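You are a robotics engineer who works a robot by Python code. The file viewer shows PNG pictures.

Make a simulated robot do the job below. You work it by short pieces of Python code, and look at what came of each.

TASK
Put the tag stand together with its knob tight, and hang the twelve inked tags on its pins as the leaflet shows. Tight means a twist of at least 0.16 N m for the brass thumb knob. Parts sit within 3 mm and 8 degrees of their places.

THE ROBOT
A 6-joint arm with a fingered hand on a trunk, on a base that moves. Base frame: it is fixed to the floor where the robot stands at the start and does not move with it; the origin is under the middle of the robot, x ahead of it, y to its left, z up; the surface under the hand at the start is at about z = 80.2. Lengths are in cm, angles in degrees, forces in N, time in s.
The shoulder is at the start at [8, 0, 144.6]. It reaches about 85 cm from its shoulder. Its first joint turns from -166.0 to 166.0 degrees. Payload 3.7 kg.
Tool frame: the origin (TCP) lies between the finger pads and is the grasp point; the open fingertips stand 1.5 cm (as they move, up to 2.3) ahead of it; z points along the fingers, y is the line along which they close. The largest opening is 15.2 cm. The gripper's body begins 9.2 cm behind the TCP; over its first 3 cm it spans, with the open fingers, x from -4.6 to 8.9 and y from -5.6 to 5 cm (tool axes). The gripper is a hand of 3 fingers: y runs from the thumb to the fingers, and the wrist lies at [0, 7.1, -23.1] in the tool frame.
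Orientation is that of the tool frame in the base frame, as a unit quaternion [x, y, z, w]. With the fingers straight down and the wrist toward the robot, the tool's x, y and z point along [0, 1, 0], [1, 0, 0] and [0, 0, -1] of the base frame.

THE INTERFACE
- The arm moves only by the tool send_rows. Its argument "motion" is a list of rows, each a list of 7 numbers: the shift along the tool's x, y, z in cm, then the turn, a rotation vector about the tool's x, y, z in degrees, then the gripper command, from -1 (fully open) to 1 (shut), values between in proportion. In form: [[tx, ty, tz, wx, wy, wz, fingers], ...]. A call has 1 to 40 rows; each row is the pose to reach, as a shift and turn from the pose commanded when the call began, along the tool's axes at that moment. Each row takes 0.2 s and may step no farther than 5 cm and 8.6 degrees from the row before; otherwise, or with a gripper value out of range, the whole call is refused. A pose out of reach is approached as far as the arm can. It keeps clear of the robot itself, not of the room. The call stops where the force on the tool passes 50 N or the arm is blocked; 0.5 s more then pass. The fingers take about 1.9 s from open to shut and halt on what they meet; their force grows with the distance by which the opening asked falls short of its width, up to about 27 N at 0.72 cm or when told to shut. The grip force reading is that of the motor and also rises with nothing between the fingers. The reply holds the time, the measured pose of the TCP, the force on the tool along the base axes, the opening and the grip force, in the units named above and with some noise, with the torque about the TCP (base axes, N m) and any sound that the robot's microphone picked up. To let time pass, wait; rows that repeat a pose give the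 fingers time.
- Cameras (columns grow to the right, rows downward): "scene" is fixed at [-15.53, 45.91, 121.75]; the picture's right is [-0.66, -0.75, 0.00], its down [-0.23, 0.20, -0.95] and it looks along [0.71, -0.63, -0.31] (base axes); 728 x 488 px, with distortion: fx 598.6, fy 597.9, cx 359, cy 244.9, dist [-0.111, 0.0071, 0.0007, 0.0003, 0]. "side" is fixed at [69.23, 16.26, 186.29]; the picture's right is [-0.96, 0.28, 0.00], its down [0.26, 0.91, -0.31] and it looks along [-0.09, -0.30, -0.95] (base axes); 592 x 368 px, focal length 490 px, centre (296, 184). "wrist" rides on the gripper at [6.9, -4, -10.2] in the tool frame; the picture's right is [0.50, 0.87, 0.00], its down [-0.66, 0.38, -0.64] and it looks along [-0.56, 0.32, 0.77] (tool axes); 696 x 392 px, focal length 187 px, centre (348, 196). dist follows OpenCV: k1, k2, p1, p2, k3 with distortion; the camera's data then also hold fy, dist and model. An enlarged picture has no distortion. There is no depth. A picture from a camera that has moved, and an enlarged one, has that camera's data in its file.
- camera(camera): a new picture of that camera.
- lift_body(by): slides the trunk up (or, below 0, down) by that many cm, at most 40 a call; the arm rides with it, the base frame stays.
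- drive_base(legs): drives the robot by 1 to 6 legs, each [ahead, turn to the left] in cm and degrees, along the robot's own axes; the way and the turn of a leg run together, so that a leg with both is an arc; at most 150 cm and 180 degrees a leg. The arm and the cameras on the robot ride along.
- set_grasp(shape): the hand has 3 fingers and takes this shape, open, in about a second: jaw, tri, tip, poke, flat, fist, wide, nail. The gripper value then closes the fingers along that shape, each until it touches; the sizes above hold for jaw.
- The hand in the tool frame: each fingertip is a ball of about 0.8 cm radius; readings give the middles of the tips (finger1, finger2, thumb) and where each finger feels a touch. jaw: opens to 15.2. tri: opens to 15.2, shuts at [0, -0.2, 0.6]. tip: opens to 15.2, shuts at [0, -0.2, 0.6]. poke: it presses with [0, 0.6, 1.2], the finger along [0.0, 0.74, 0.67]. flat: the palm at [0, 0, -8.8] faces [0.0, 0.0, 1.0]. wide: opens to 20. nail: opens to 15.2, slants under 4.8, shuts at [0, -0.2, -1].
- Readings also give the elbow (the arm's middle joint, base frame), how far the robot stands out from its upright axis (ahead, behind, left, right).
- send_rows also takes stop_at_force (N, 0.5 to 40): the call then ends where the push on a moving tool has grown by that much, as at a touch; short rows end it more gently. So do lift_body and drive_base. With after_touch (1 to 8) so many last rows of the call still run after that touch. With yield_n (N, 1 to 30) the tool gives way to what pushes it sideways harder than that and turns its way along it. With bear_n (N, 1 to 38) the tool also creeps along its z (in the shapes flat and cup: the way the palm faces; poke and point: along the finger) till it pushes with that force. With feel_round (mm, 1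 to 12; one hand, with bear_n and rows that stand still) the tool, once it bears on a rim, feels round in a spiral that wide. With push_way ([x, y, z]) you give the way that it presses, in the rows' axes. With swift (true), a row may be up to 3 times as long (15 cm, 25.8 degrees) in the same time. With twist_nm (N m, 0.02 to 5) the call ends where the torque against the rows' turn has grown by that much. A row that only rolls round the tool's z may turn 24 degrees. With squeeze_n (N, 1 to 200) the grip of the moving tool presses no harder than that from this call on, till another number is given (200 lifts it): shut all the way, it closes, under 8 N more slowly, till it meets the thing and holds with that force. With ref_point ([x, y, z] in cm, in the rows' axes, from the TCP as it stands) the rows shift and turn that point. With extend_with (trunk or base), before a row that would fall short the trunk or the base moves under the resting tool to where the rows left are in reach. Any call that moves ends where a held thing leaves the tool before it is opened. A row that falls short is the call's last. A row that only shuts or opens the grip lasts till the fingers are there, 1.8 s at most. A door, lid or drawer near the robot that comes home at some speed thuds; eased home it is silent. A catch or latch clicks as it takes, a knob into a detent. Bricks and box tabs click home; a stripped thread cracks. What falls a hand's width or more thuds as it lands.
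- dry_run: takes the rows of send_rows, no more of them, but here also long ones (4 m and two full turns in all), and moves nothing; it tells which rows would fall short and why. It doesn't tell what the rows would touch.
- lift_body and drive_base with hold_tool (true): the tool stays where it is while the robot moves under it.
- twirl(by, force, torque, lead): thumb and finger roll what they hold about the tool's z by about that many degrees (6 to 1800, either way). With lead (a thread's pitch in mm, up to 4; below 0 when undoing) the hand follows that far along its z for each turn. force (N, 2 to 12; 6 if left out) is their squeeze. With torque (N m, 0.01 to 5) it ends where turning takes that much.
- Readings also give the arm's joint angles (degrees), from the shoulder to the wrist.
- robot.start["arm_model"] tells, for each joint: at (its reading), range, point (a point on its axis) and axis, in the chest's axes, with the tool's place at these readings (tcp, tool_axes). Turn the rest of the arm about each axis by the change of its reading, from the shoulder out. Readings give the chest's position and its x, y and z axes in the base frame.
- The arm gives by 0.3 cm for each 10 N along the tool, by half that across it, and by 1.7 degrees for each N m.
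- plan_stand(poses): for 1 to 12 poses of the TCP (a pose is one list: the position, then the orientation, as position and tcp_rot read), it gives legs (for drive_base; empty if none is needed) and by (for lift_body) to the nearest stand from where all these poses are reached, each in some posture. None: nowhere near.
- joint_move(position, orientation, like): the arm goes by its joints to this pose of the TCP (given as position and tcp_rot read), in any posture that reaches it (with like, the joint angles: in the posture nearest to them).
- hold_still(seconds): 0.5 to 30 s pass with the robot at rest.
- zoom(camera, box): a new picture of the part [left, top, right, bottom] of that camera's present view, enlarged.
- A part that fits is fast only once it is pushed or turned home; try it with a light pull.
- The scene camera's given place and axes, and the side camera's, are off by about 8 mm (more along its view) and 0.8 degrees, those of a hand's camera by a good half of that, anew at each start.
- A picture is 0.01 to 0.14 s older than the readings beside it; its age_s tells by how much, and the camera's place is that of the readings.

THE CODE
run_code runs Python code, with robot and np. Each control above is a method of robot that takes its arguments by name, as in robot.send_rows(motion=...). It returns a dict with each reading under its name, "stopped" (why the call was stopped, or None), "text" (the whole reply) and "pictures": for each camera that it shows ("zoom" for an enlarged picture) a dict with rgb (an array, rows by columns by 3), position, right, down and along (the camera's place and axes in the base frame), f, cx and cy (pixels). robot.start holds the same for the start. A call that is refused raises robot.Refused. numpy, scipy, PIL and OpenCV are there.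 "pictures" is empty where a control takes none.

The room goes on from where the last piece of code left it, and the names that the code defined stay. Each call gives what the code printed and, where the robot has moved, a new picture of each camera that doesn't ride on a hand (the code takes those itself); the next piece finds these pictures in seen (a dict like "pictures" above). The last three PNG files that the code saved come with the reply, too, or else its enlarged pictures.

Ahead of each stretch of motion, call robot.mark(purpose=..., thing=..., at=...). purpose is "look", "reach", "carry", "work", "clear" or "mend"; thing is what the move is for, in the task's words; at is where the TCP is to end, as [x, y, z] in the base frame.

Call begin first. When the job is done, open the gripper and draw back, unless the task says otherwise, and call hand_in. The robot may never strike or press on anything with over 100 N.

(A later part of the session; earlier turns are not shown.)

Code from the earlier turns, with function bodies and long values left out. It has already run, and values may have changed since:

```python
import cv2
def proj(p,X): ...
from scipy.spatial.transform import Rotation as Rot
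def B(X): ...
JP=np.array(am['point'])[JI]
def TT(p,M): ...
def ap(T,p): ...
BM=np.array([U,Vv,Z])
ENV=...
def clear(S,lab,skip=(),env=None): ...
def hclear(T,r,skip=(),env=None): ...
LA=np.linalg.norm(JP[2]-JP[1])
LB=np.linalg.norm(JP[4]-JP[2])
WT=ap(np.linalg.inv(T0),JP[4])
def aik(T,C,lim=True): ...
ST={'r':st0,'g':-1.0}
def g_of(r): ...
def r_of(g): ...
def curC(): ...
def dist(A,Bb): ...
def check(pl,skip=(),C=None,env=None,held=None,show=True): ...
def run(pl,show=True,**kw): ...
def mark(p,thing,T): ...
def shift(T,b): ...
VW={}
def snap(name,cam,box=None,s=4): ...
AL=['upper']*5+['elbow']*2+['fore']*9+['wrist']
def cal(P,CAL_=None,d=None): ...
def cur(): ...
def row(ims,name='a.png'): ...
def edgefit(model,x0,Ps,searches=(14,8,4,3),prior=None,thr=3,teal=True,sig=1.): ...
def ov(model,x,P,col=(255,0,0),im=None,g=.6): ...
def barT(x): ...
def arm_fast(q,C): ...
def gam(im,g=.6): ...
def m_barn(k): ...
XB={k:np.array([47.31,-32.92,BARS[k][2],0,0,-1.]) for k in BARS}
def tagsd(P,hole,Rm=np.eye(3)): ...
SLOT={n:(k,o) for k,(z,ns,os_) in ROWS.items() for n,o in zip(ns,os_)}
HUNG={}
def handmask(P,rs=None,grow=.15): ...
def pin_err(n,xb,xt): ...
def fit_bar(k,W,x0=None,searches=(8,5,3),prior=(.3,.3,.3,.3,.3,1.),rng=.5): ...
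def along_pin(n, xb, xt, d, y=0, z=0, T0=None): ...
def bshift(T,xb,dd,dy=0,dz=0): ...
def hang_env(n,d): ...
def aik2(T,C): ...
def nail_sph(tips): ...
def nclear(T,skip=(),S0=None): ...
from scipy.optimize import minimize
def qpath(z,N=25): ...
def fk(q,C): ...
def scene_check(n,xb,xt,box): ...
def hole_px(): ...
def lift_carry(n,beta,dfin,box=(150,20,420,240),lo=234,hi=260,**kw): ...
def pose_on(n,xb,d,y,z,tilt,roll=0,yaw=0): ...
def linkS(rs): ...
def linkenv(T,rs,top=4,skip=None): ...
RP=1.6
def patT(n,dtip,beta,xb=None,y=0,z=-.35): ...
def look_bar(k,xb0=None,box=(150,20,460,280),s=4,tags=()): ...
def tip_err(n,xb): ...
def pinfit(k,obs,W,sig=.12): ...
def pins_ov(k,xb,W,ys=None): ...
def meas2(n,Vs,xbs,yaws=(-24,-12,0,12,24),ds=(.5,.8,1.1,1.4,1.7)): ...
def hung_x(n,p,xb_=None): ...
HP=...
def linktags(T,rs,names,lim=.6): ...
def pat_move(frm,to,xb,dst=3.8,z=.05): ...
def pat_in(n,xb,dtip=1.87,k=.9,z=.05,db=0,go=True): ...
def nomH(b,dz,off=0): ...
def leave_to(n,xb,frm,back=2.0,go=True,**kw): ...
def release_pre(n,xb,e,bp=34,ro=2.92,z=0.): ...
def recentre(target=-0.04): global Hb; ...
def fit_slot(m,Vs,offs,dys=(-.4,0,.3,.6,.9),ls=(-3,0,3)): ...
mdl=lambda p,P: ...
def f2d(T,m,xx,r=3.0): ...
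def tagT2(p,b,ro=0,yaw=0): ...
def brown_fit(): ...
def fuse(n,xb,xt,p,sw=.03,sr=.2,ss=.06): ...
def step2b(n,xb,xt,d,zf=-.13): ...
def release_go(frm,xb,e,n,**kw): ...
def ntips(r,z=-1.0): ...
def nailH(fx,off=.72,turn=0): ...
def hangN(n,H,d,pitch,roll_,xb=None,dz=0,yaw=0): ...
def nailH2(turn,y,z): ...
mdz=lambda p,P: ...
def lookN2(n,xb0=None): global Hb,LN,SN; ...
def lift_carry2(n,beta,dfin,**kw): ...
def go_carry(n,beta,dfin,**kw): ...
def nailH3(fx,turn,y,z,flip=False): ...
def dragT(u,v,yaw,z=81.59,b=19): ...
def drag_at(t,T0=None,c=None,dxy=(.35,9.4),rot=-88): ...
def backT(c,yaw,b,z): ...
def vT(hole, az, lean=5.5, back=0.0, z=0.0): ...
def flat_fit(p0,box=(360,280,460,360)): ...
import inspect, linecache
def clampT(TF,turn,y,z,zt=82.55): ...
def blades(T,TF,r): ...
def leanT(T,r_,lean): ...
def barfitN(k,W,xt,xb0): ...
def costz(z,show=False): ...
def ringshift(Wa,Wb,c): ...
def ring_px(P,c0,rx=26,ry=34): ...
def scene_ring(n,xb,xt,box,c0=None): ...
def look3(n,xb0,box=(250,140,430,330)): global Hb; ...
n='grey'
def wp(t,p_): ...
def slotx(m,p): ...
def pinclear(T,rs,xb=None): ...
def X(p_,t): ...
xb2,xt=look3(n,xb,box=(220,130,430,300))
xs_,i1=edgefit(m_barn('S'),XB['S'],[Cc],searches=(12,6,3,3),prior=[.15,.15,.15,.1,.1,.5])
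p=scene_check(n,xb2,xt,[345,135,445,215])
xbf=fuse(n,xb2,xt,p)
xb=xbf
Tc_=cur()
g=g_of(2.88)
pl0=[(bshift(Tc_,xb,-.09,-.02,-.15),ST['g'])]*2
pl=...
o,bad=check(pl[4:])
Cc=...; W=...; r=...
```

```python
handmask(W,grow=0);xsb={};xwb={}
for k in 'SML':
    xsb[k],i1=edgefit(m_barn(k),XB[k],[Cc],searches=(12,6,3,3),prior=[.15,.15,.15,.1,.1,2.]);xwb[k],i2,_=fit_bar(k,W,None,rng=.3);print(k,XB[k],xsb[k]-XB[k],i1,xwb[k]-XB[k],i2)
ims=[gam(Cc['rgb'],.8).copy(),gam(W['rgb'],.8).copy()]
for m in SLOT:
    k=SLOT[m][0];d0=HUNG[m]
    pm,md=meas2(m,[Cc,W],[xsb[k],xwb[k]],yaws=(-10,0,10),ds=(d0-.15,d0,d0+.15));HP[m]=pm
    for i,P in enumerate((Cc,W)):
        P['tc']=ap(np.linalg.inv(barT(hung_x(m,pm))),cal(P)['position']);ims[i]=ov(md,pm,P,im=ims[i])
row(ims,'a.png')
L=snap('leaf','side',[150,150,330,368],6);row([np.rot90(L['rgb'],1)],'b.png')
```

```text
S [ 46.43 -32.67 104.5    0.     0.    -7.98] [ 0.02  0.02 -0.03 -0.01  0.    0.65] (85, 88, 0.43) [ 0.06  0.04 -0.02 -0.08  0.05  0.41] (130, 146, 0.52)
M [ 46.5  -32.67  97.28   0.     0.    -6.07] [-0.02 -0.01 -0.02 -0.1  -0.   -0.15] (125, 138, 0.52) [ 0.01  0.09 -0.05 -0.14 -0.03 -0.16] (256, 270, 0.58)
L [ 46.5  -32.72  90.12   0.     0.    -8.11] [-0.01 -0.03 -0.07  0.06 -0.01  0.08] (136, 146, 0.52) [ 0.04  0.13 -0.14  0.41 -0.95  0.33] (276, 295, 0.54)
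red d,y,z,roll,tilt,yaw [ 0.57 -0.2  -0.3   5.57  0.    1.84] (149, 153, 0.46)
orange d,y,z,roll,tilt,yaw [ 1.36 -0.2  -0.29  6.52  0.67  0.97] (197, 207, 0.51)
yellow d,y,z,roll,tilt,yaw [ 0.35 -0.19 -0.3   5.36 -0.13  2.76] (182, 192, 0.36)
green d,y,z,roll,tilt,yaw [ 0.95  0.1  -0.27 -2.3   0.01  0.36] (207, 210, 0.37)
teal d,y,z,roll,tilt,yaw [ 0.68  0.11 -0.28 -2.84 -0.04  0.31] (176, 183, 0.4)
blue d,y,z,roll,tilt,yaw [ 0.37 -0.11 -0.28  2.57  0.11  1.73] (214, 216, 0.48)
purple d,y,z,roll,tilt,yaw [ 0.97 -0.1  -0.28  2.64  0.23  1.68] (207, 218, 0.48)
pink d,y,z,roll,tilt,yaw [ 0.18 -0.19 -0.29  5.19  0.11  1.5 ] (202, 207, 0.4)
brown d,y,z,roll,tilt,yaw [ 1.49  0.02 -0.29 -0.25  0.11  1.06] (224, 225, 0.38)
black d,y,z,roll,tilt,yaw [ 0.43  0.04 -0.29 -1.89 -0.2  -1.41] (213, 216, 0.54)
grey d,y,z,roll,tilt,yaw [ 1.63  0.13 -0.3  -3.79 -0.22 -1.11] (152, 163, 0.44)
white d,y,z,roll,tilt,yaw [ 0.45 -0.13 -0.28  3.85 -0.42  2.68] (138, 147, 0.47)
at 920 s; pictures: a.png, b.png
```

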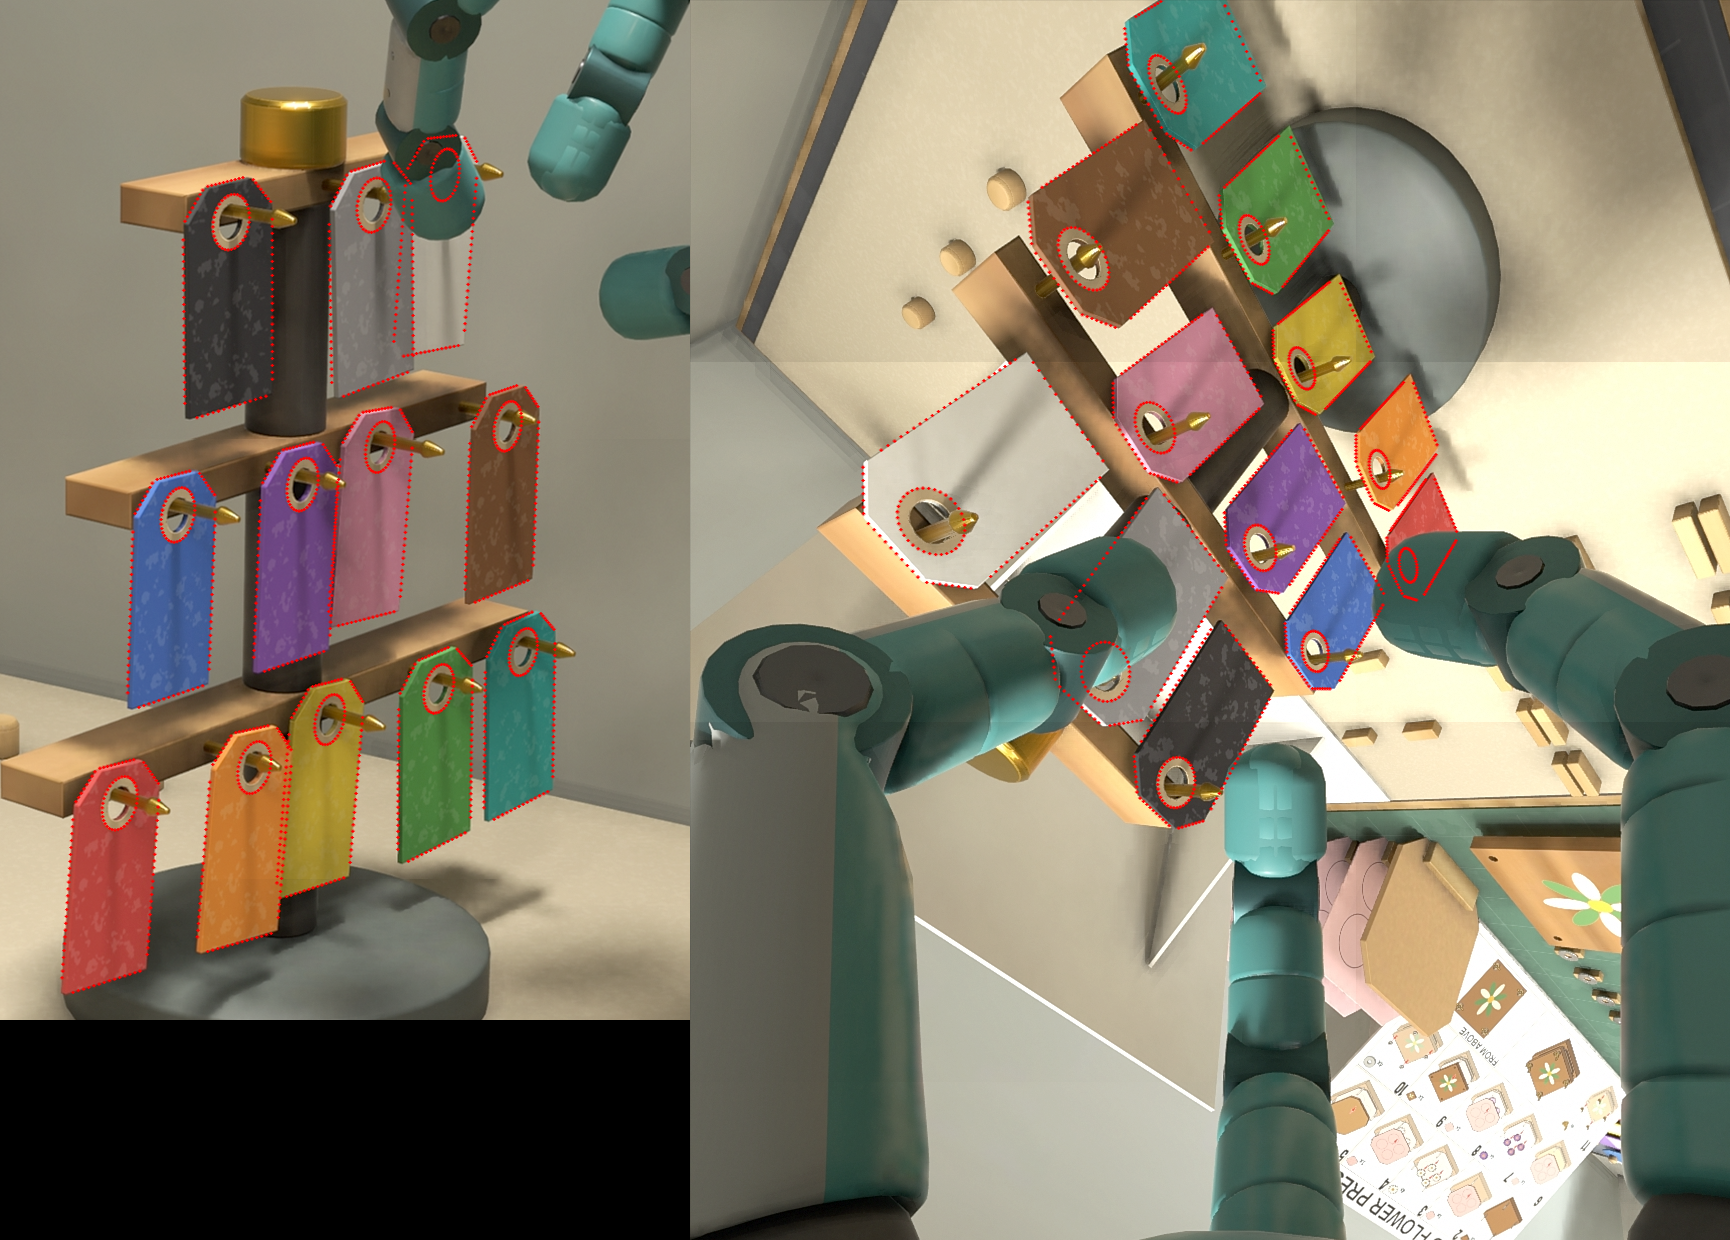

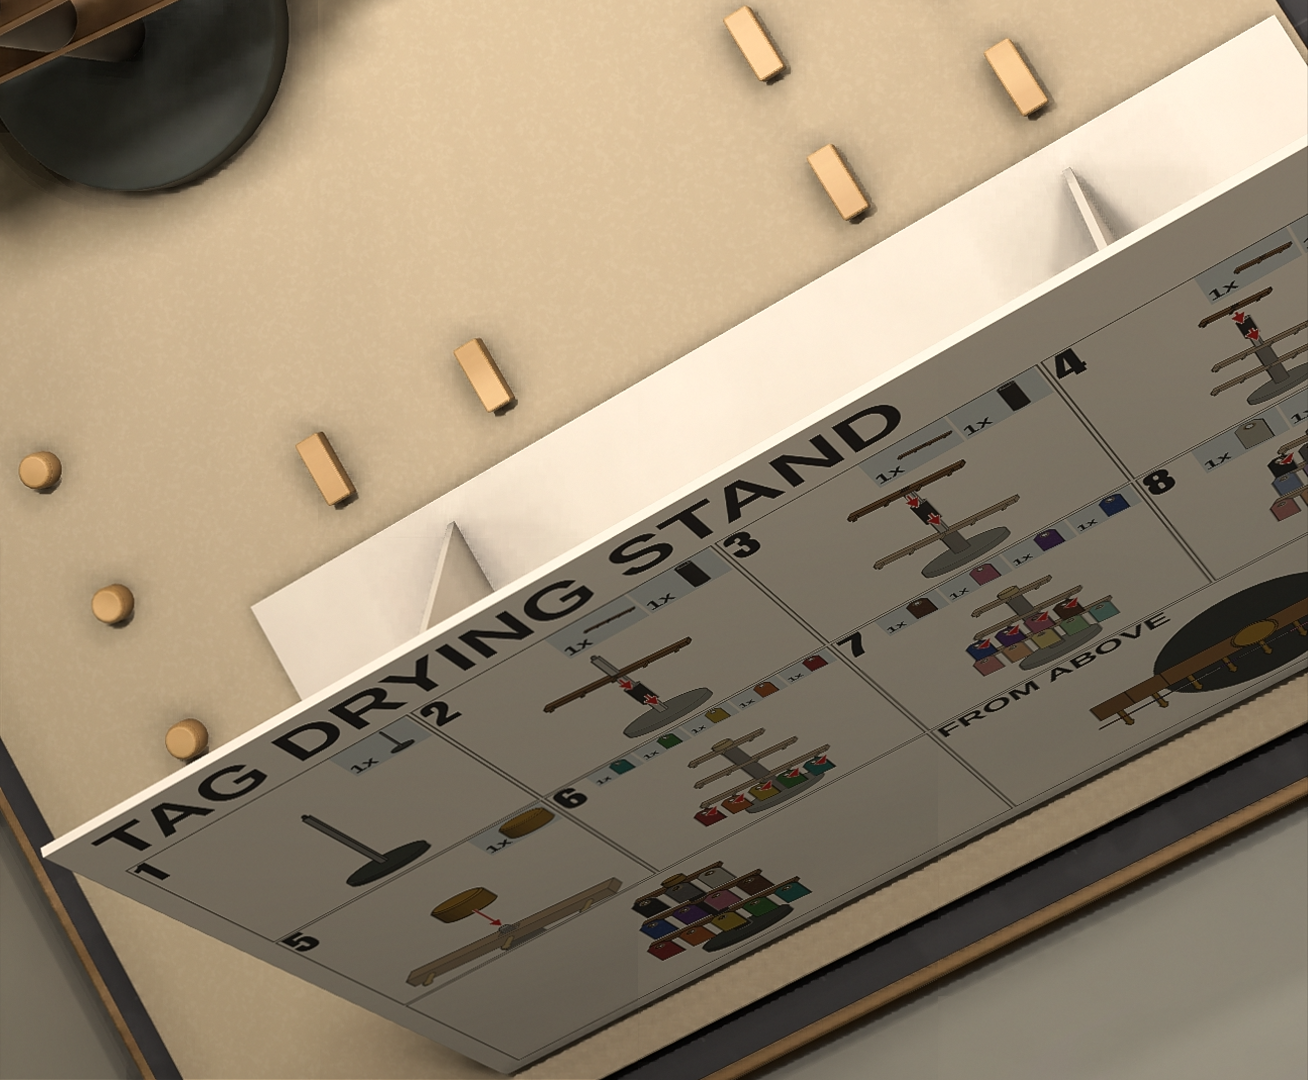

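```python
L=snap('leaf2','side',[150,150,290,368],6);Lc=cal(L)
e=ENV['leaf'];Rl=e[3];c=np.array(e[1],float)
# rectify the leaflet's face
def rect(P,y0,y1,z0,z1,s=40,off=.3):
    ys=np.arange(y0,y1,1/s);zs=np.arange(z1,z0,-1/s);Y,Zz=np.meshgrid(ys,zs);Pw=c+(np.stack([0*Y+off,Y,Zz],-1).reshape(-1,3))@Rl.T
    uv=proj(cal(P),Pw@BM).reshape(len(zs),len(ys),2).astype(np.float32);return cv2.remap(P['rgb'],uv[...,0],uv[...,1],cv2.INTER_CUBIC)
im=rect(L,-21.5,21.5,-15.8,15.8,s=36);im=np.uint8(np.clip(im.astype(float)*2.0,0,255));row([im],'a.png')
print([k for k in VW if 'lea' in k.lower() or k.startswith('L')])
```

```text
['leaf', 'leaf2']
at 920 s; pictures: a.png
```

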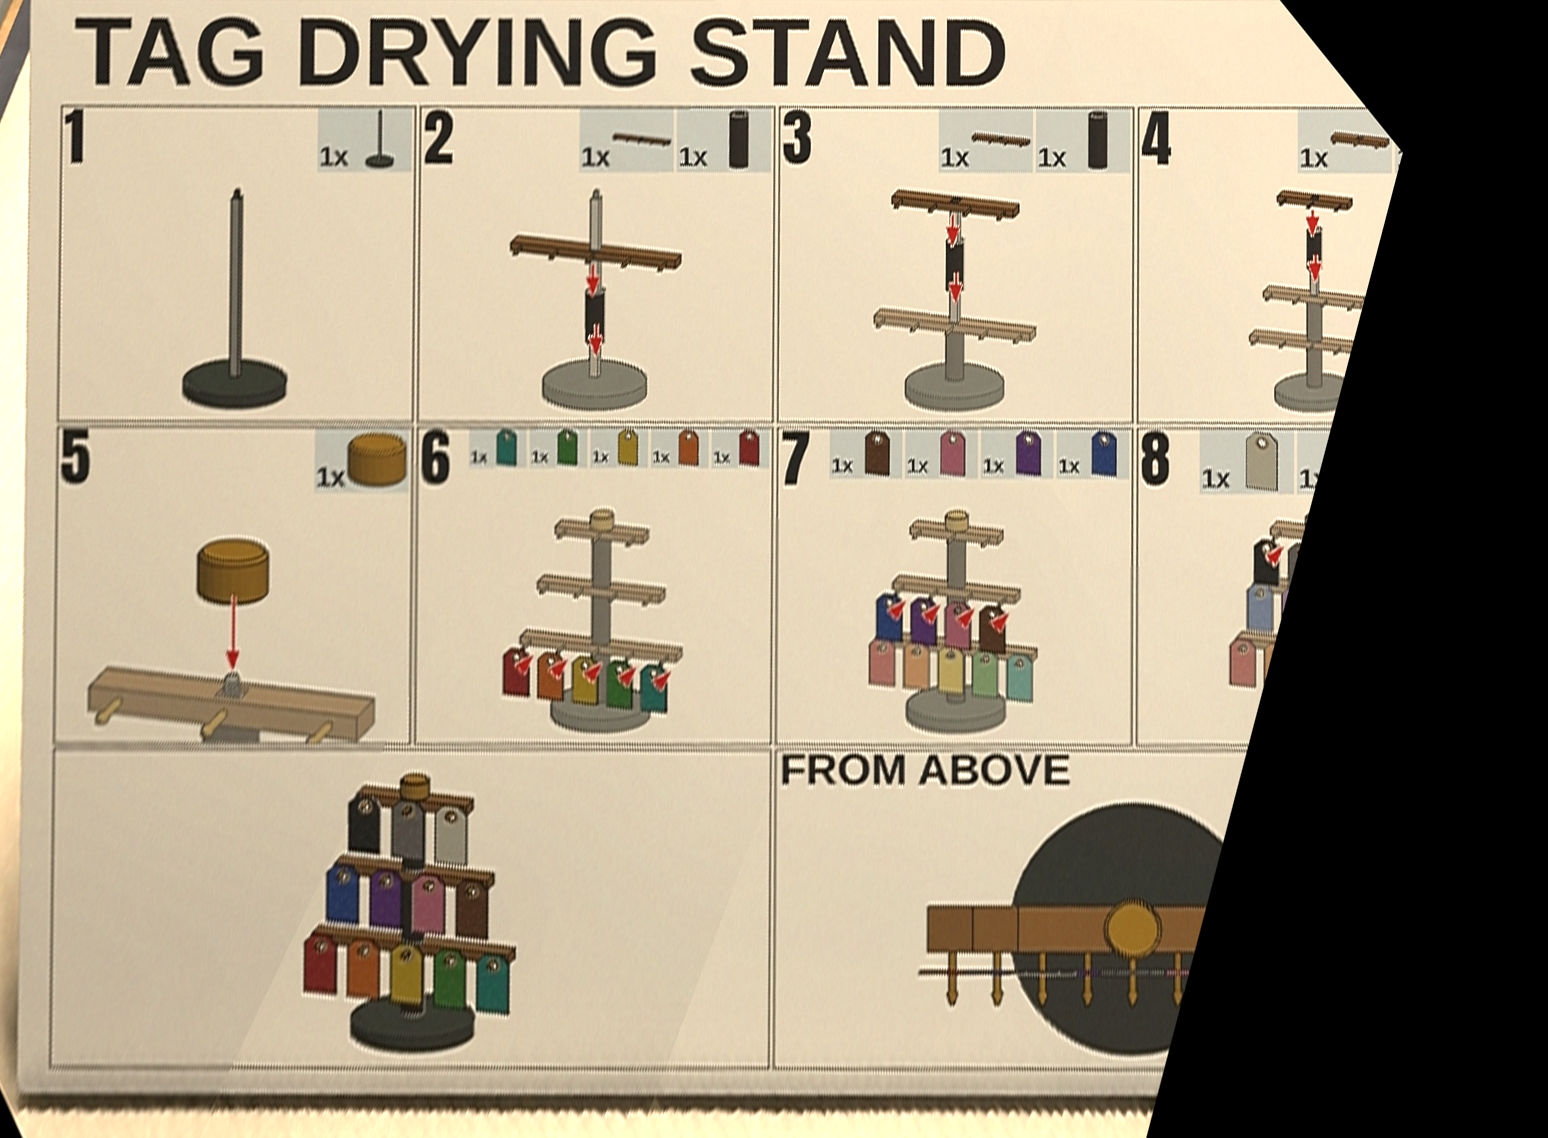

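```python
L=snap('leaf3','side',[190,290,290,368],6)
ims=[rect(snap('leaf3','side',[190,290,290,368],6),2,17,-14.5,-6,s=100).astype(float) for i in range(4)];im=np.mean(ims,0)
g_=im.mean(2);row([np.uint8(np.clip(im*2,0,255))],'a.png')
for x0,x1 in((240,270),(330,380),(285,300)):
    pr=g_[:,x0:x1].mean(1);print(x0,[(i,int(pr[i])) for i in range(300,720,8)])
Sd=snap('sd','side',[295,90,385,215],6);row([gam(Sd['rgb'],.8)],'b.png')
```

```text
240 [(300, 101), (308, 101), (316, 103), (324, 112), (332, 82), (340, 27), (348, 37), (356, 39), (364, 39), (372, 39), (380, 39), (388, 39), (396, 39), (404, 39), (412, 39), (420, 39), (428, 38), (436, 39), (444, 39), (452, 35), (460, 35), (468, 87), (476, 116), (484, 101), (492, 101), (500, 108), (508, 108), (516, 37), (524, 41), (532, 117), (540, 107), (548, 101), (556, 102), (564, 102), (572, 102), (580, 102), (588, 102), (596, 102), (604, 102), (612, 102), (620, 102), (628, 102), (636, 102), (644, 102), (652, 102), (660, 102), (668, 103), (676, 103), (684, 102), (692, 102), (700, 102), (708, 102), (716, 102)]
330 [(300, 102), (308, 102), (316, 103), (324, 116), (332, 84), (340, 31), (348, 35), (356, 39), (364, 38), (372, 38), (380, 38), (388, 38), (396, 38), (404, 38), (412, 38), (420, 38), (428, 38), (436, 38), (444, 39), (452, 35), (460, 34), (468, 80), (476, 117), (484, 103), (492, 101), (500, 111), (508, 106), (516, 39), (524, 39), (532, 114), (540, 110), (548, 102), (556, 103), (564, 103), (572, 103), (580, 103), (588, 103), (596, 103), (604, 103), (612, 103), (620, 103), (628, 103), (636, 103), (644, 103), (652, 103), (660, 103), (668, 103), (676, 103), (684, 103), (692, 103), (700, 103), (708, 103), (716, 103)]
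285 [(300, 102), (308, 101), (316, 103), (324, 113), (332, 81), (340, 29), (348, 37), (356, 39), (364, 39), (372, 38), (380, 38), (388, 38), (396, 39), (404, 39), (412, 39), (420, 39), (428, 38), (436, 39), (444, 39), (452, 40), (460, 30), (468, 30), (476, 44), (484, 38), (492, 38), (500, 41), (508, 41), (516, 24), (524, 24), (532, 39), (540, 41), (548, 38), (556, 39), (564, 39), (572, 39), (580, 43), (588, 42), (596, 38), (604, 30), (612, 64), (620, 117), (628, 104), (636, 102), (644, 102), (652, 103), (660, 102), (668, 102), (676, 103), (684, 103), (692, 102), (700, 103), (708, 103), (716, 103)]
at 920 s; pictures: a.png, b.png
```

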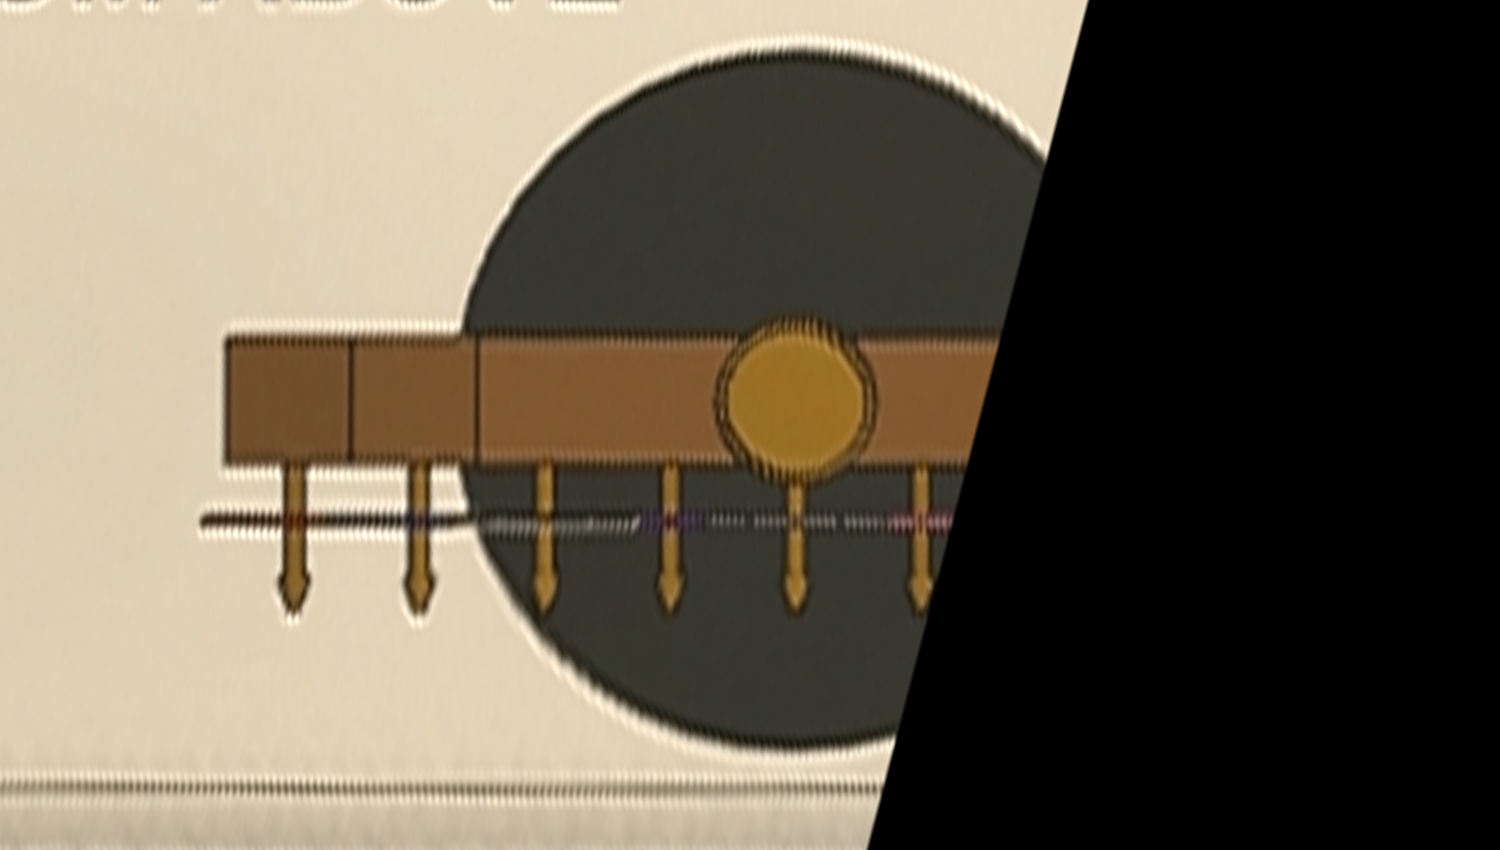

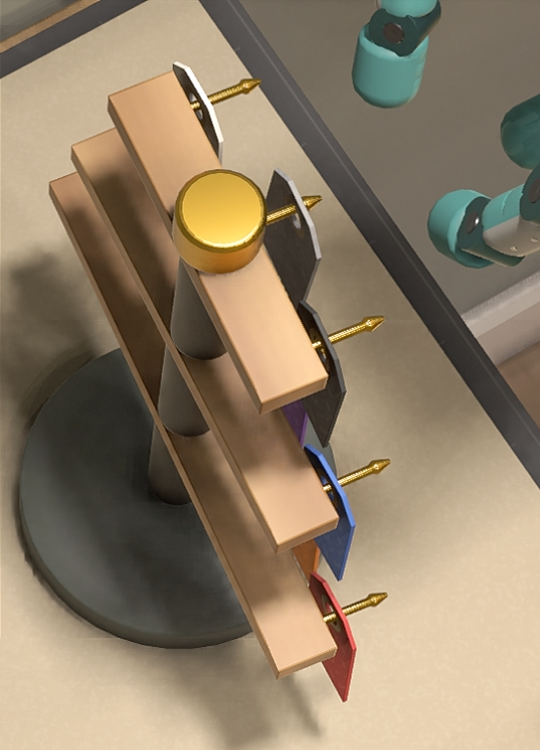

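```python
C=curC();XB['S']=XB['S']+np.array([0,0,0,0,0,.55])
Rm=Rot.from_euler('z',XB['S'][5],degrees=True).as_matrix();TS=barT(XB['S'])
ENV['barS']=('b',B(ap(TS,np.array([0,0,-.5]))),[1.1,5.61,.5],Rm)
for i,o in enumerate((-4.42,0,4.42)):ENV['pS%d'%i]=('b',B(ap(TS,np.array([-1.095-1.265,o,-.5]))),[1.27,.22,.22],Rm)
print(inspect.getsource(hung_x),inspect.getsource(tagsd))
def gripN(m,d,pitch=0,zt=-.8,deep=.15,xb=None,y=0,yaw=0):
    # tool pose with the side nails' grip plane at tag depth d; the hand pitches about the side tips
    k,o=SLOT[m];Tt=barT(XB[k] if xb is None else xb)@TT(np.array([-1.095-d+deep,o+y,-.5-.285]),np.eye(3));pv=np.array([0,0,zt-1.3])
    R=Rot.from_euler('yz',[pitch,yaw],degrees=True).as_matrix();return Tt@TT(pv-R@pv,R)@np.linalg.inv(nailH3('f1',0,0,zt))
def ntags(T,r_,skip=(),lim=.1):
    S,lab=nail_sph(ntips(r_));S[:30,3]=.95;P=ap(T,S[:,:3])@BM.T;o={}
    for m in SLOT:
        if m in skip:continue
        xx=hung_x(m,HP[m]);d=tagsd(P,xx[:3],Rot.from_rotvec(np.radians(xx[3:])).as_matrix())-S[:,3];j=d.argmin()
        if d[j]<lim:o[m]=(lab[j],round(float(d[j]),2))
    return o
for m in('teal','yellow','red','blue','pink','white','black'):
    for pit in(0,6):
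        T=gripN(m,HP[m][0],pit);qs=aik2(T,C);S,sc=arm_fast(qs[0],C);S3=nail_sph(ntips(3.1))[0];S3[:30,3]=.95
        print(m,pit,qs[0],nclear(T,tuple(SLOT),S3)[:4],clear(S,AL)[:1],round(sc,1),ntags(T,3.1,(m,)))
```

```text
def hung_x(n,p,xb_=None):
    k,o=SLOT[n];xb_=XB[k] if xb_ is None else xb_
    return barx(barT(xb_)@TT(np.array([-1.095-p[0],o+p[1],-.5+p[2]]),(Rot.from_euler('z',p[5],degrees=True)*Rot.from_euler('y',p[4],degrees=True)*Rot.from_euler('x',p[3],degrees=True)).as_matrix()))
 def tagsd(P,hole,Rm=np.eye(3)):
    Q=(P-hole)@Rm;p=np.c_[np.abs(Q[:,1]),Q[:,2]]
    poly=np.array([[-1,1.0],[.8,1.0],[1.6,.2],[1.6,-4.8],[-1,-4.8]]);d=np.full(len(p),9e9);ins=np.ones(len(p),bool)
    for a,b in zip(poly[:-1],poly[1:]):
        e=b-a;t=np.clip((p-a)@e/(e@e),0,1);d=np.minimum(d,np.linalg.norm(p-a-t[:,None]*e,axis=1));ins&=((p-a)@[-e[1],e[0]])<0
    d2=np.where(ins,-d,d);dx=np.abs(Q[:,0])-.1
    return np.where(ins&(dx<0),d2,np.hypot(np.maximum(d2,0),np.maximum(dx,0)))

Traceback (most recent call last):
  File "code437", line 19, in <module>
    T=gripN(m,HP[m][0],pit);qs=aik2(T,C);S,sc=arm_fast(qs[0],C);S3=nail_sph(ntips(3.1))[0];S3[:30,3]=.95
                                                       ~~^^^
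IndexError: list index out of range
at 920 s; pictures: none, as the robot has not moved
```

```python
S3=nail_sph(ntips(3.1))[0];S3[:30,3]=.95
for m in('teal','yellow','red','blue','pink','white','black'):
    for pit in(0,6):
        T=gripN(m,HP[m][0],pit);q=aik(T,C,lim=False);S,sc=arm_fast(q,C)
        print(m,pit,q.round(),aik2(T,C),nclear(T,tuple(SLOT),S3)[:4],clear(S,AL)[:1],round(sc,1),ntags(T,3.1,(m,)))
print(nailH3('f1',0,0,-.8),np.linalg.inv(nailH3('f1',0,0,-.8)))
```

```text
Traceback (most recent call last):
  File "code438", line 4, in <module>
    T=gripN(m,HP[m][0],pit);q=aik(T,C,lim=False);S,sc=arm_fast(q,C)
                                                      ~~~~~~~~^^^^^
  File "code69", line 3, in arm_fast
    a=-np.radians(q[0]);e=np.array([np.cos(a),np.sin(a),0])
                  ~^^^
TypeError: 'NoneType' object is not subscriptable
at 920 s; pictures: none, as the robot has not moved
```

```python
print(aik(cur(),C),ST['r']['joint angles'])
for m in('teal','yellow','red','blue','pink','white','black'):
  for pit in(0,6,12):
    T=gripN(m,HP[m][0],pit);w=ap(np.linalg.inv(C)@T,WT)-JP[1];q=aik(T,C,lim=False);print(m,pit,B(T[:3,3]).round(1),B(T[:3,2]).round(2),round(np.linalg.norm(w),1),LA+LB,None if q is None else q.round())
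```

```text
[  28.96    6.65  123.22  -17.03  -72.66 -136.43] [29.2, 6.8, 0.0, 123.1, -16.9, -72.6, -136.6]
teal 0 [ 43.7 -41.2  88.5] [ 0.99 -0.14  0.  ] 65.4 60.715034458816305 None
teal 6 [ 43.8 -41.3  88.5] [ 0.98 -0.14 -0.1 ] 63.9 60.715034458816305 None
teal 12 [ 43.9 -41.3  88.5] [ 0.97 -0.14 -0.21] 62.5 60.715034458816305 None
yellow 0 [ 45.2 -32.5  88.5] [ 0.99 -0.14  0.  ] 61.7 60.715034458816305 None
yellow 6 [ 45.4 -32.6  88.5] [ 0.98 -0.14 -0.1 ] 60.0 60.715034458816305 [ 48.  23.  31.  77. -67. -51.]
yellow 12 [ 45.5 -32.6  88.5] [ 0.97 -0.14 -0.21] 58.6 60.715034458816305 [ 47.  19.  44.  68. -69. -36.]
red 0 [ 46.3 -23.8  88.5] [ 0.99 -0.14  0.  ] 58.8 60.715034458816305 [ 37.  12.  43.  88. -59. -54.]
red 6 [ 46.4 -23.8  88.5] [ 0.98 -0.14 -0.1 ] 57.1 60.715034458816305 [ 36.   9.  54.  78. -59. -39.]
red 12 [ 46.5 -23.8  88.5] [ 0.97 -0.14 -0.21] 55.6 60.715034458816305 [ 35.   8.  61.  68. -61. -25.]
blue 0 [ 45.9 -25.9  95.7] [ 0.99 -0.11  0.  ] 53.8 60.715034458816305 [ 41.   6.  69.  75. -68. -32.]
blue 6 [ 46.1 -26.   95.7] [ 0.99 -0.11 -0.1 ] 52.2 60.715034458816305 [ 40.   6.  76.  68. -70. -21.]
blue 12 [ 46.2 -26.   95.7] [ 0.97 -0.1  -0.21] 50.9 60.715034458816305 [ 40.   6.  80.  62. -74. -11.]
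pink 0 [ 45.2 -34.8  95.7] [ 0.99 -0.11  0.  ] 57.5 60.715034458816305 [ 52.  19.  51.  75. -77. -41.]
pink 6 [ 45.3 -34.8  95.7] [ 0.99 -0.11 -0.1 ] 56.0 60.715034458816305 [ 51.  17.  59.  68. -79. -30.]
pink 12 [ 45.4 -34.8  95.7] [ 0.97 -0.1  -0.21] 54.8 60.715034458816305 [ 50.  17.  65.  62. -81. -20.]
white 0 [ 44.5 -36.9 102.9] [ 0.99 -0.13  0.  ] 52.9 60.715034458816305 [ 54.  15.  73.  71. -83. -23.]
white 6 [ 44.6 -36.9 102.9] [ 0.99 -0.13 -0.1 ] 51.6 60.715034458816305 [ 54.  16.  78.  66. -86. -15.]
white 12 [ 44.8 -36.9 102.9] [ 0.97 -0.13 -0.21] 50.6 60.715034458816305 [ 53.  17.  81.  61. -89.  -7.]
black 0 [ 45.7 -28.1 102.9] [ 0.99 -0.13  0.  ] 48.7 60.715034458816305 [ 44.   5.  88.  70. -75. -16.]
black 6 [ 45.8 -28.1 102.9] [ 0.99 -0.13 -0.1 ] 47.3 60.715034458816305 [ 43.   5.  92.  64. -78.  -7.]
black 12 [ 45.9 -28.1 102.9] [ 0.97 -0.13 -0.21] 46.2 60.715034458816305 [ 42.   7.  95.  59. -82.   2.]
at 920 s; pictures: none, as the robot has not moved
```

```python
print([l for l in ST['r']['text'].split('\n') if 'trunk' in l])
def Cdz(dz):
    C_=curC().copy();C_[2,3]+=dz;return C_
for dz in(-8,-12,-16):
  C_=Cdz(dz);print('dz',dz)
  for m in('teal','yellow','red','blue','pink','white','black'):
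    T=gripN(m,HP[m][0],0);q=aik(T,C_,lim=False);T2=bshift(T,XB[SLOT[m][0]],6);q2=aik(T2,C_,lim=False)
    if q is None:print(m,None);continue
    S,sc=arm_fast(q,C_);print(' ',m,q.round(),q2.round(),clear(S,AL)[:2],round(sc,1),round(arm_fast(q2,C_)[1],1))
for m in('teal','yellow','red','blue','pink','white','black'):
    for pit in(0,6):
        T=gripN(m,HP[m][0],pit);print(m,pit,nclear(T,tuple(SLOT),S3)[:4],ntags(T,3.1,(m,)))
```

```text
['trunk travel left (down, up): [-78.7, 5.3]']
dz -8
  teal [ 58.  28.  37.  74. -80. -47.] [ 66.  18.  54.  71. -88. -42.] [(5.04, 'wall', 'wrist'), (12.11, 'table', 'wrist')] 11.5 10.5
  yellow [ 49.  13.  63.  74. -74. -34.] [ 56.   4.  74.  73. -81. -34.] [(11.0, 'table', 'wrist'), (13.75, 'wall', 'wrist')] 10.8 9.8
  red [ 37.   3.  76.  75. -63. -28.] [ 43.  -6.  86.  74. -69. -29.] [(10.33, 'table', 'wrist'), (15.05, 'hbrown', 'wrist')] 10.0 8.8
  blue [ 41.   3.  91.  69. -74. -14.] [ 49.  -5. 100.  70. -81. -15.] [(16.45, 'table', 'wrist'), (16.49, 'pM2', 'wrist')] 10.0 9.1
  pink [ 52.  14.  77.  71. -83. -21.] [ 59.   7.  87.  71. -91. -21.] [(10.7, 'wall', 'wrist'), (16.3, 'pM0', 'wrist')] 10.8 9.9
  white [ 54.  15.  91.  70. -89.  -7.] [ 62.   9.  99.  72. -97.  -7.] [(9.14, 'wall', 'wrist'), (17.33, 'pS0', 'wrist')] 10.8 10.0
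  black [ 44.   5. 104.  66. -81.   0.] [ 51.  -2. 113.  69. -88.  -1.] [(16.55, 'pS1', 'wrist'), (16.64, 'pS0', 'wrist')] 10.2 9.3
dz -12
  teal [ 58.  23.  56.  72. -84. -34.] [ 66.  15.  68.  71. -92. -32.] [(5.04, 'wall', 'wrist'), (12.11, 'table', 'wrist')] 11.1 10.3
  yellow [ 49.  10.  75.  72. -77. -24.] [ 56.   3.  85.  71. -84. -25.] [(11.0, 'table', 'wrist'), (13.75, 'wall', 'wrist')] 10.5 9.7
  red [ 37.   1.  87.  70. -66. -18.] [ 43.  -8.  96.  71. -72. -20.] [(10.33, 'table', 'wrist'), (15.05, 'hbrown', 'wrist')] 9.8 8.1
  blue [ 41.   3. 100.  67. -77.  -5.] [ 49.  -5. 108.  69. -84.  -7.] [(16.45, 'table', 'wrist'), (16.49, 'pM2', 'wrist')] 10.0 9.1
  pink [ 52.  13.  86.  70. -86. -12.] [ 59.   7.  95.  72. -94. -12.] [(10.7, 'wall', 'wrist'), (16.3, 'pM0', 'wrist')] 10.7 9.9
  white [ 54.  17.  97.  70. -92.   1.] [ 62.  11. 106.  73. -99.   1.] [(9.14, 'wall', 'wrist'), (17.33, 'pS0', 'wrist')] 10.9 10.2
  black [ 44.   7. 111.  65. -85.   8.] [ 51.  -0. 120.  69. -91.   7.] [(16.55, 'pS1', 'wrist'), (16.64, 'pS0', 'wrist')] 10.4 9.5
dz -16
  teal [ 58.  21.  68.  71. -87. -24.] [ 66.  14.  79.  71. -95. -23.] [(5.04, 'wall', 'wrist'), (12.11, 'table', 'wrist')] 11.0 10.2
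  yellow [ 49.   9.  85.  70. -80. -16.] [ 56.   2.  94.  71. -87. -16.] [(11.0, 'table', 'wrist'), (13.75, 'wall', 'wrist')] 10.4 9.6
  red [ 37.   0.  97.  67. -69.  -9.] [ 43.  -8. 105.  68. -75. -11.] [(10.33, 'table', 'wrist'), (15.05, 'hbrown', 'wrist')] 9.7 7.9
  blue [ 41.   4. 107.  66. -81.   3.] [ 49.  -3. 116.  69. -88.   1.] [(16.45, 'table', 'wrist'), (16.49, 'pM2', 'wrist')] 10.1 9.2
  pink [ 52.  14.  94.  70. -89.  -4.] [ 59.   8. 103.  72. -96.  -4.] [(10.7, 'wall', 'wrist'), (16.3, 'pM0', 'wrist')] 10.8 10.0
  white [ 54.  19. 103.  71. -95.   8.] [  62.   13.  112.   75. -101.   10.] [(9.14, 'wall', 'wrist'), (17.33, 'pS0', 'wrist')] 11.1 10.3
  black [ 44.  10. 116.  65. -88.  16.] [ 51.   3. 126.  69. -94.  16.] [(16.55, 'pS1', 'wrist'), (16.64, 'pS0', 'wrist')] 10.7 9.8
teal 0 [(0.84, 'pL0', 'f19'), (1.18, 'barL', 'f19'), (1.57, 'base', 'th5'), (1.9, 'pL1', 'th9')] {'green': ('th9', -0.47), 'brown': ('f19', -0.34)}
teal 6 [(0.92, 'pL0', 'f19'), (0.95, 'barL', 'f19'), (1.49, 'pM0', 'f15'), (1.81, 'pL1', 'th9')] {'green': ('th9', -0.45), 'brown': ('f18', -0.37)}
yellow 0 [(0.21, 'spP', 'f19'), (0.84, 'pL2', 'f19'), (0.96, 'barL', 'f19'), (1.74, 'pM2', 'f15')] {'orange': ('th8', -1.6), 'green': ('f29', -0.78), 'purple': ('f19', -0.25), 'pink': ('f19', -0.01)}
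yellow 6 [(-0.25, 'spP', 'f19'), (0.79, 'barL', 'f19'), (0.92, 'pL2', 'f19'), (1.26, 'pM2', 'f15')] {'orange': ('th8', -0.94), 'green': ('f29', -0.77), 'purple': ('f17', -0.35), 'pink': ('f19', -0.41)}
red 0 [(0.84, 'pL4', 'f19'), (1.1, 'barL', 'f19'), (1.53, 'base', 'f24'), (1.89, 'pM3', 'f15')] {'orange': ('f29', -0.9), 'blue': ('f19', -0.17)}
red 6 [(0.89, 'barL', 'f19'), (0.92, 'pL4', 'f19'), (1.41, 'pM3', 'f15'), (1.77, 'barM', 'f16')] {'orange': ('f29', -0.88), 'blue': ('f19', -0.41)}
blue 0 [(0.84, 'pM3', 'f19'), (0.97, 'barM', 'f19'), (1.48, 'spP', 'f27'), (1.85, 'pS2', 'f15')] {'purple': ('f29', -0.81), 'black': ('f19', 0.1)}
blue 6 [(0.8, 'barM', 'f19'), (0.92, 'pM3', 'f19'), (1.32, 'pS2', 'f15'), (1.58, 'spP', 'f27')] {'purple': ('f29', -0.79), 'black': ('f19', -0.18)}
pink 0 [(0.11, 'spP', 'th9'), (0.84, 'pM1', 'f19'), (0.86, 'barM', 'f19'), (1.66, 'pS0', 'f15')] {'purple': ('th9', -0.81), 'brown': ('f27', -2.36), 'grey': ('f17', -0.32), 'white': ('f19', -0.41)}
pink 6 [(0.13, 'spP', 'th9'), (0.73, 'barM', 'f19'), (0.92, 'pM1', 'f19'), (1.25, 'pS0', 'f15')] {'purple': ('th9', -0.82), 'brown': ('f27', -0.92), 'grey': ('f16', -0.27), 'white': ('f19', -0.53)}
white 0 [(0.75, 'spP', 'th8'), (0.84, 'pS0', 'f19'), (1.02, 'barS', 'f19'), (1.9, 'pS1', 'th9')] {'grey': ('th8', -0.93)}
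white 6 [(0.82, 'spP', 'th8'), (0.83, 'barS', 'f19'), (0.92, 'pS0', 'f19'), (1.81, 'pS1', 'th9')] {'grey': ('th8', -1.77)}
black 0 [(0.75, 'spP', 'f28'), (0.84, 'pS2', 'f19'), (1.01, 'barS', 'f19'), (1.9, 'pS1', 'f29')] {'grey': ('f28', -0.95)}
black 6 [(0.82, 'barS', 'f19'), (0.82, 'spP', 'f28'), (0.92, 'pS2', 'f19'), (1.81, 'pS1', 'f29')] {'grey': ('f28', -1.68)}
at 920 s; pictures: none, as the robot has not moved
```

```python
HPk={m:HP[m].copy() for m in HP}
for m in SLOT:HP[m]=np.array([1.05,0,-.285,0,0,0.])
C_=Cdz(-12)
for m in('green','orange','purple','brown','grey'):
  for b,z in((34,-.05),(45,-.05),(45,-.35),(55,-.2)):
    T=patT(m,1.0+.93,b,z=z);o=linktags(T,[RP]*3,list(SLOT),.7);q=aik(T,curC(),lim=False);q2=aik(T,C_,lim=False)
    print(m,b,z,o,linkenv(T,[RP]*3,2),q.round(),q2.round())
HP.update(HPk)
```

```text
green 34 -0.05 {'f2m-yellow': 0.53, 'tht-green': -0.02, 'f2t-green': -0.02, 'thm-teal': 0.53, 'f2p-purple': 0.7, 'f2m-pink': 0.07, 'thm-brown': 0.25} [(0.37, 'pL1', 'f2t'), (0.98, 'pL0', 'thm')] [  34.    8.   84.  -20.  -31. -124.] [  34.   11.  107.  -13.  -56. -134.]
green 45 -0.05 {'f2t-yellow': 0.64, 'tht-green': -0.02, 'f2t-green': -0.02, 'tht-teal': 0.64, 'f2m-pink': 0.38, 'thm-brown': 0.57} [(0.37, 'pL1', 'f2t'), (0.94, 'pL0', 'thm')] [  37.    4.   81.  -25.  -15. -114.] [  37.    5.  107.  -10.  -40. -130.]
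green 45 -0.35 {'f2t-yellow': 0.52, 'tht-green': -0.02, 'f2t-green': -0.02, 'tht-teal': 0.52, 'f2m-pink': 0.52, 'thm-brown': 0.69} [(0.37, 'pL1', 'f2t'), (0.74, 'pL0', 'thm')] [  37.    4.   80.  -26.  -14. -113.] [  37.    5.  106.  -10.  -40. -130.]
green 55 -0.2 {'f2t-yellow': 0.64, 'tht-green': -0.02, 'f2t-green': -0.02, 'tht-teal': 0.64} [(0.37, 'pL1', 'f2t'), (0.78, 'pL0', 'thm')] [  39.    3.   74. -134.   -4.    1.] [  39.    1.  103.   -7.  -24. -127.]
orange 34 -0.05 {'f2m-red': 0.53, 'tht-orange': -0.02, 'f2t-orange': -0.02, 'thm-yellow': 0.53, 'f2m-blue': -0.24, 'thm-purple': -0.03} [(0.37, 'pL3', 'f2t'), (0.98, 'pL2', 'thm')] [  20.    3.   91.  -38.  -40. -103.] [  20.    6.  113.  -27.  -62. -121.]
orange 45 -0.05 {'f2t-red': 0.64, 'tht-orange': -0.02, 'f2t-orange': -0.02, 'tht-yellow': 0.64, 'f2m-blue': 0.1, 'thm-purple': 0.28} [(0.37, 'pL3', 'f2t'), (0.94, 'pL2', 'thm')] [ 21.  -1.  88. -54. -26. -81.] [  21.   -1.  113.  -30.  -46. -111.]
orange 45 -0.35 {'f2t-red': 0.52, 'tht-orange': -0.02, 'f2t-orange': -0.02, 'tht-yellow': 0.52, 'f2m-blue': 0.23, 'thm-purple': 0.42} [(0.37, 'pL3', 'f2t'), (0.74, 'pL2', 'thm')] [ 21.  -1.  87. -56. -26. -80.] [  21.   -1.  113.  -30.  -46. -111.]
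orange 55 -0.2 {'f2t-red': 0.64, 'tht-orange': -0.02, 'f2t-orange': -0.02, 'tht-yellow': 0.64, 'f2m-blue': 0.46, 'thm-purple': 0.63} [(0.37, 'pL3', 'f2t'), (0.78, 'pL2', 'thm')] [ 22.  -3.  81. -94. -19. -36.] [ 22.  -5. 110. -40. -31. -95.]
purple 34 -0.05 {'f2m-blue': 0.53, 'tht-purple': -0.02, 'f2t-purple': -0.02, 'thm-pink': 0.53, 'f2m-black': 0.09, 'thm-grey': -0.05, 'thp-white': 0.59} [(0.37, 'pM2', 'f2t'), (0.98, 'pM1', 'thm')] [  25.    4.  104.  -22.  -49. -123.] [  25.   13.  122.  -18.  -74. -133.]
purple 45 -0.05 {'f2t-blue': 0.64, 'tht-purple': -0.02, 'f2t-purple': -0.02, 'tht-pink': 0.64, 'f2m-black': 0.41, 'thm-grey': 0.29} [(0.37, 'pM2', 'f2t'), (0.94, 'pM1', 'thm')] [  27.   -1.  103.  -25.  -33. -114.] [  27.    5.  123.  -16.  -58. -127.]
purple 45 -0.35 {'f2t-blue': 0.52, 'tht-purple': -0.02, 'f2t-purple': -0.02, 'tht-pink': 0.52, 'f2m-black': 0.55, 'thm-grey': 0.42} [(0.37, 'pM2', 'f2t'), (0.74, 'pM1', 'thm')] [  27.   -1.  102.  -26.  -33. -113.] [  27.    5.  123.  -16.  -57. -126.]
purple 55 -0.2 {'f2t-blue': 0.64, 'tht-purple': -0.02, 'f2t-purple': -0.02, 'tht-pink': 0.64, 'thm-grey': 0.65} [(0.37, 'pM2', 'f2t'), (0.78, 'pM1', 'thm')] [ 29.  -4.  98. -39. -18. -95.] [  29.   -1.  121.  -17.  -42. -119.]
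brown 34 -0.05 {'f2m-pink': 0.53, 'tht-brown': -0.02, 'f2t-brown': -0.02, 'f2p-grey': 0.64, 'f2m-white': -0.12} [(0.37, 'pM0', 'f2t'), (0.98, 'pM1', 'f2m')] [  38.   11.   96.   -7.  -44. -139.] [  38.   18.  113.   -5.  -69. -143.]
brown 45 -0.05 {'f2t-pink': 0.64, 'tht-brown': -0.02, 'f2t-brown': -0.02, 'f2m-white': 0.22} [(0.37, 'pM0', 'f2t'), (0.94, 'pM1', 'f2m')] [  41.    6.   94.   -0.  -29. -140.] [  41.   11.  114.   -0.  -54. -140.]
brown 45 -0.35 {'f2t-pink': 0.52, 'tht-brown': -0.02, 'f2t-brown': -0.02, 'f2m-white': 0.36} [(0.37, 'pM0', 'f2t'), (0.74, 'pM1', 'f2m')] [  41.    6.   94.   -0.  -28. -140.] [  41.   11.  114.   -0.  -54. -140.]
brown 55 -0.2 {'f2t-pink': 0.64, 'tht-brown': -0.02, 'f2t-brown': -0.02, 'f2m-white': 0.58} [(0.37, 'pM0', 'f2t'), (0.78, 'pM1', 'f2m')] [  43.    3.   89.   15.  -13. -150.] [  43.    6.  112.    6.  -39. -139.]
grey 34 -0.05 {'f2m-black': 0.53, 'tht-grey': -0.02, 'f2t-grey': -0.02, 'thm-white': 0.53} [(0.37, 'pS1', 'f2t'), (0.98, 'pS0', 'thm')] [  28.    9.  114.  -18.  -63. -131.] [  28.   22.  127.  -16.  -88. -138.]
grey 45 -0.05 {'f2t-black': 0.64, 'tht-grey': -0.02, 'f2t-grey': -0.02, 'tht-white': 0.64} [(0.37, 'pS1', 'f2t'), (0.94, 'pS0', 'thm')] [  30.    3.  115.  -16.  -47. -124.] [  30.   14.  130.  -13.  -73. -132.]
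grey 45 -0.35 {'f2t-black': 0.52, 'tht-grey': -0.02, 'f2t-grey': -0.02, 'tht-white': 0.52} [(0.37, 'pS1', 'f2t'), (0.74, 'pS0', 'thm')] [  30.    2.  114.  -17.  -47. -124.] [  30.   14.  130.  -13.  -73. -132.]
grey 55 -0.2 {'f2t-black': 0.64, 'tht-grey': -0.02, 'f2t-grey': -0.02, 'tht-white': 0.64} [(0.37, 'pS1', 'f2t'), (0.78, 'pS0', 'thm')] [  32.   -2.  112.  -18.  -31. -116.] [  32.    7.  130.  -11.  -57. -126.]
at 920 s; pictures: none, as the robot has not moved
```

```python
for m in SLOT:hang_env(m,float(HP[m][0]))
C=Cdz(-12);Ta=shift(cur(),[0,0,-12]);print([check([(shift(cur(),[0,0,-h]),ST['g'])],C=Cdz(-h),show=False)[0][0] for h in(0,3,6,9,12)])
Tn=bshift(gripN('red',HP['red'][0],0),XB['L'],6.3,0,1.2);print(min(hclear(Tn,r_)[0] for r_ in(2.3,4,5.5,7,8.4)),nclear(Tn,(),S3)[:3])
qa=aik(Ta,C);qb=aik(Tn,C);print(qa.round(),qb.round(),dist(Ta,Tn))
SA,LA_=linkS(3.0);E2={k:ENV[k] for k in ENV if k in('table','wall','spP','base','post','hbrown','hblack','hpurple')+tuple(HUNG) or k[:2] in('pL','pM','pS') or k[:3]=='bar'};k_=list(range(0,102,3))+list(range(102,len(SA)));SA=SA[k_];LA_=[LA_[i] for i in k_]
def costz(z,show=False):
    Q=qpath(z,13);c=0;Ts=[fk(q,C)[0] for q in Q];P=np.array([B(T[:3,3]) for T in Ts]);mn=[]
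    for T in Ts[1:-1]:
        S=SA.copy();S[:,:3]=ap(T,S[:,:3]);cl=clear(S,LA_,env=E2);mn.append(cl[0]);c+=sum(max(0,2.4-d)**2 for d,_,_ in cl[:4])*6
    c+=(np.diff(P,axis=0)**2).sum()*.7+sum(dist(a,b)[1]**2 for a,b in zip(Ts,Ts[1:]))*.01+(np.maximum(0,Q[:,4]+35)**2).sum()*.1+(np.maximum(0,-Q[:,4]-109)**2).sum()*.3
    if show:
        for q,p_,T in zip(Q,P,Ts):print(q.round(),p_.round(1),B(T[:3,2]).round(2),round(arm_fast(q,C)[1],1))
        print(sorted(mn)[:4])
    return c
s=minimize(costz,np.zeros(12),method='BFGS',options=dict(maxiter=35,eps=.05));print(s.x.round(1),s.fun);costz(s.x,True)
```

```text
[(2.57, 'pS2', 'f2', 0), (2.63, 'pS2', 'f2', 0), (2.79, 'pM2', 'f2', 0), (2.37, 'pM2', 'f2', 0), (3.29, 'pM1', 'th', 0)]
(2.31, 'base', 'f29') [(3.18, 'hbrown', 'th4'), (4.22, 'hblack', 'th4'), (4.33, 'table', 'th4')]
[  29.    7.  123.  -17.  -73. -136.] [ 44.  -9.  99.  70. -73. -17.] (np.float64(9.340500663377197), np.float64(179.10631640225844))
[10.9  1.1  1.6 -2.2 -7.6  0.5 -0.2  0.4  1.9 -0.3  0.3 -0. ] 33.512372775360426
[  29.    7.  123.  -17.  -73. -136.] [ 37.8 -31.4  92.8] [ 0.48 -0.08 -0.88] 10.6
[  33.    6.  123.  -10.  -75. -126.] [ 38.  -30.6  92.3] [ 0.57  0.05 -0.82] 10.5
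[  37.    5.  122.   -4.  -76. -116.] [ 38.2 -29.8  92. ] [ 0.66  0.15 -0.74] 10.3
[  40.    4.  120.    3.  -78. -106.] [ 38.3 -29.2  91.9] [ 0.74  0.23 -0.63] 10.1
[ 43.   3. 118.  10. -79. -96.] [ 38.4 -28.5  91.8] [ 0.81  0.28 -0.51] 9.9
[ 45.   2. 116.  17. -80. -86.] [ 38.6 -27.8  91.6] [ 0.87  0.29 -0.39] 9.8
[ 47.   0. 113.  24. -81. -76.] [ 38.8 -27.   91.3] [ 0.92  0.28 -0.27] 9.6
[ 48.  -1. 110.  32. -81. -66.] [ 39.  -26.3  91. ] [ 0.96  0.24 -0.16] 9.4
[ 48.  -3. 107.  40. -80. -57.] [ 39.3 -25.6  90.8] [ 0.98  0.17 -0.07] 9.3
[ 48.  -4. 105.  47. -79. -47.] [ 39.5 -24.9  90.6] [ 1.    0.09 -0.01] 9.1
[ 47.  -6. 102.  55. -77. -37.] [ 39.8 -24.2  90.5] [1.   0.01 0.03] 9.0
[ 45.  -7. 101.  62. -75. -27.] [ 40.  -23.6  90.2] [ 1.   -0.07  0.03] 8.4
[ 44.  -9.  99.  70. -73. -17.] [ 40.  -22.9  89.7] [ 0.99 -0.14  0.  ] 7.8
[(2.35, 'pM2', 'f2m'), (2.45, 'pM2', 'f2m'), (2.46, 'pM2', 'f2m'), (2.66, 'pL3', 'f2t')]
at 920 s; pictures: none, as the robot has not moved
```

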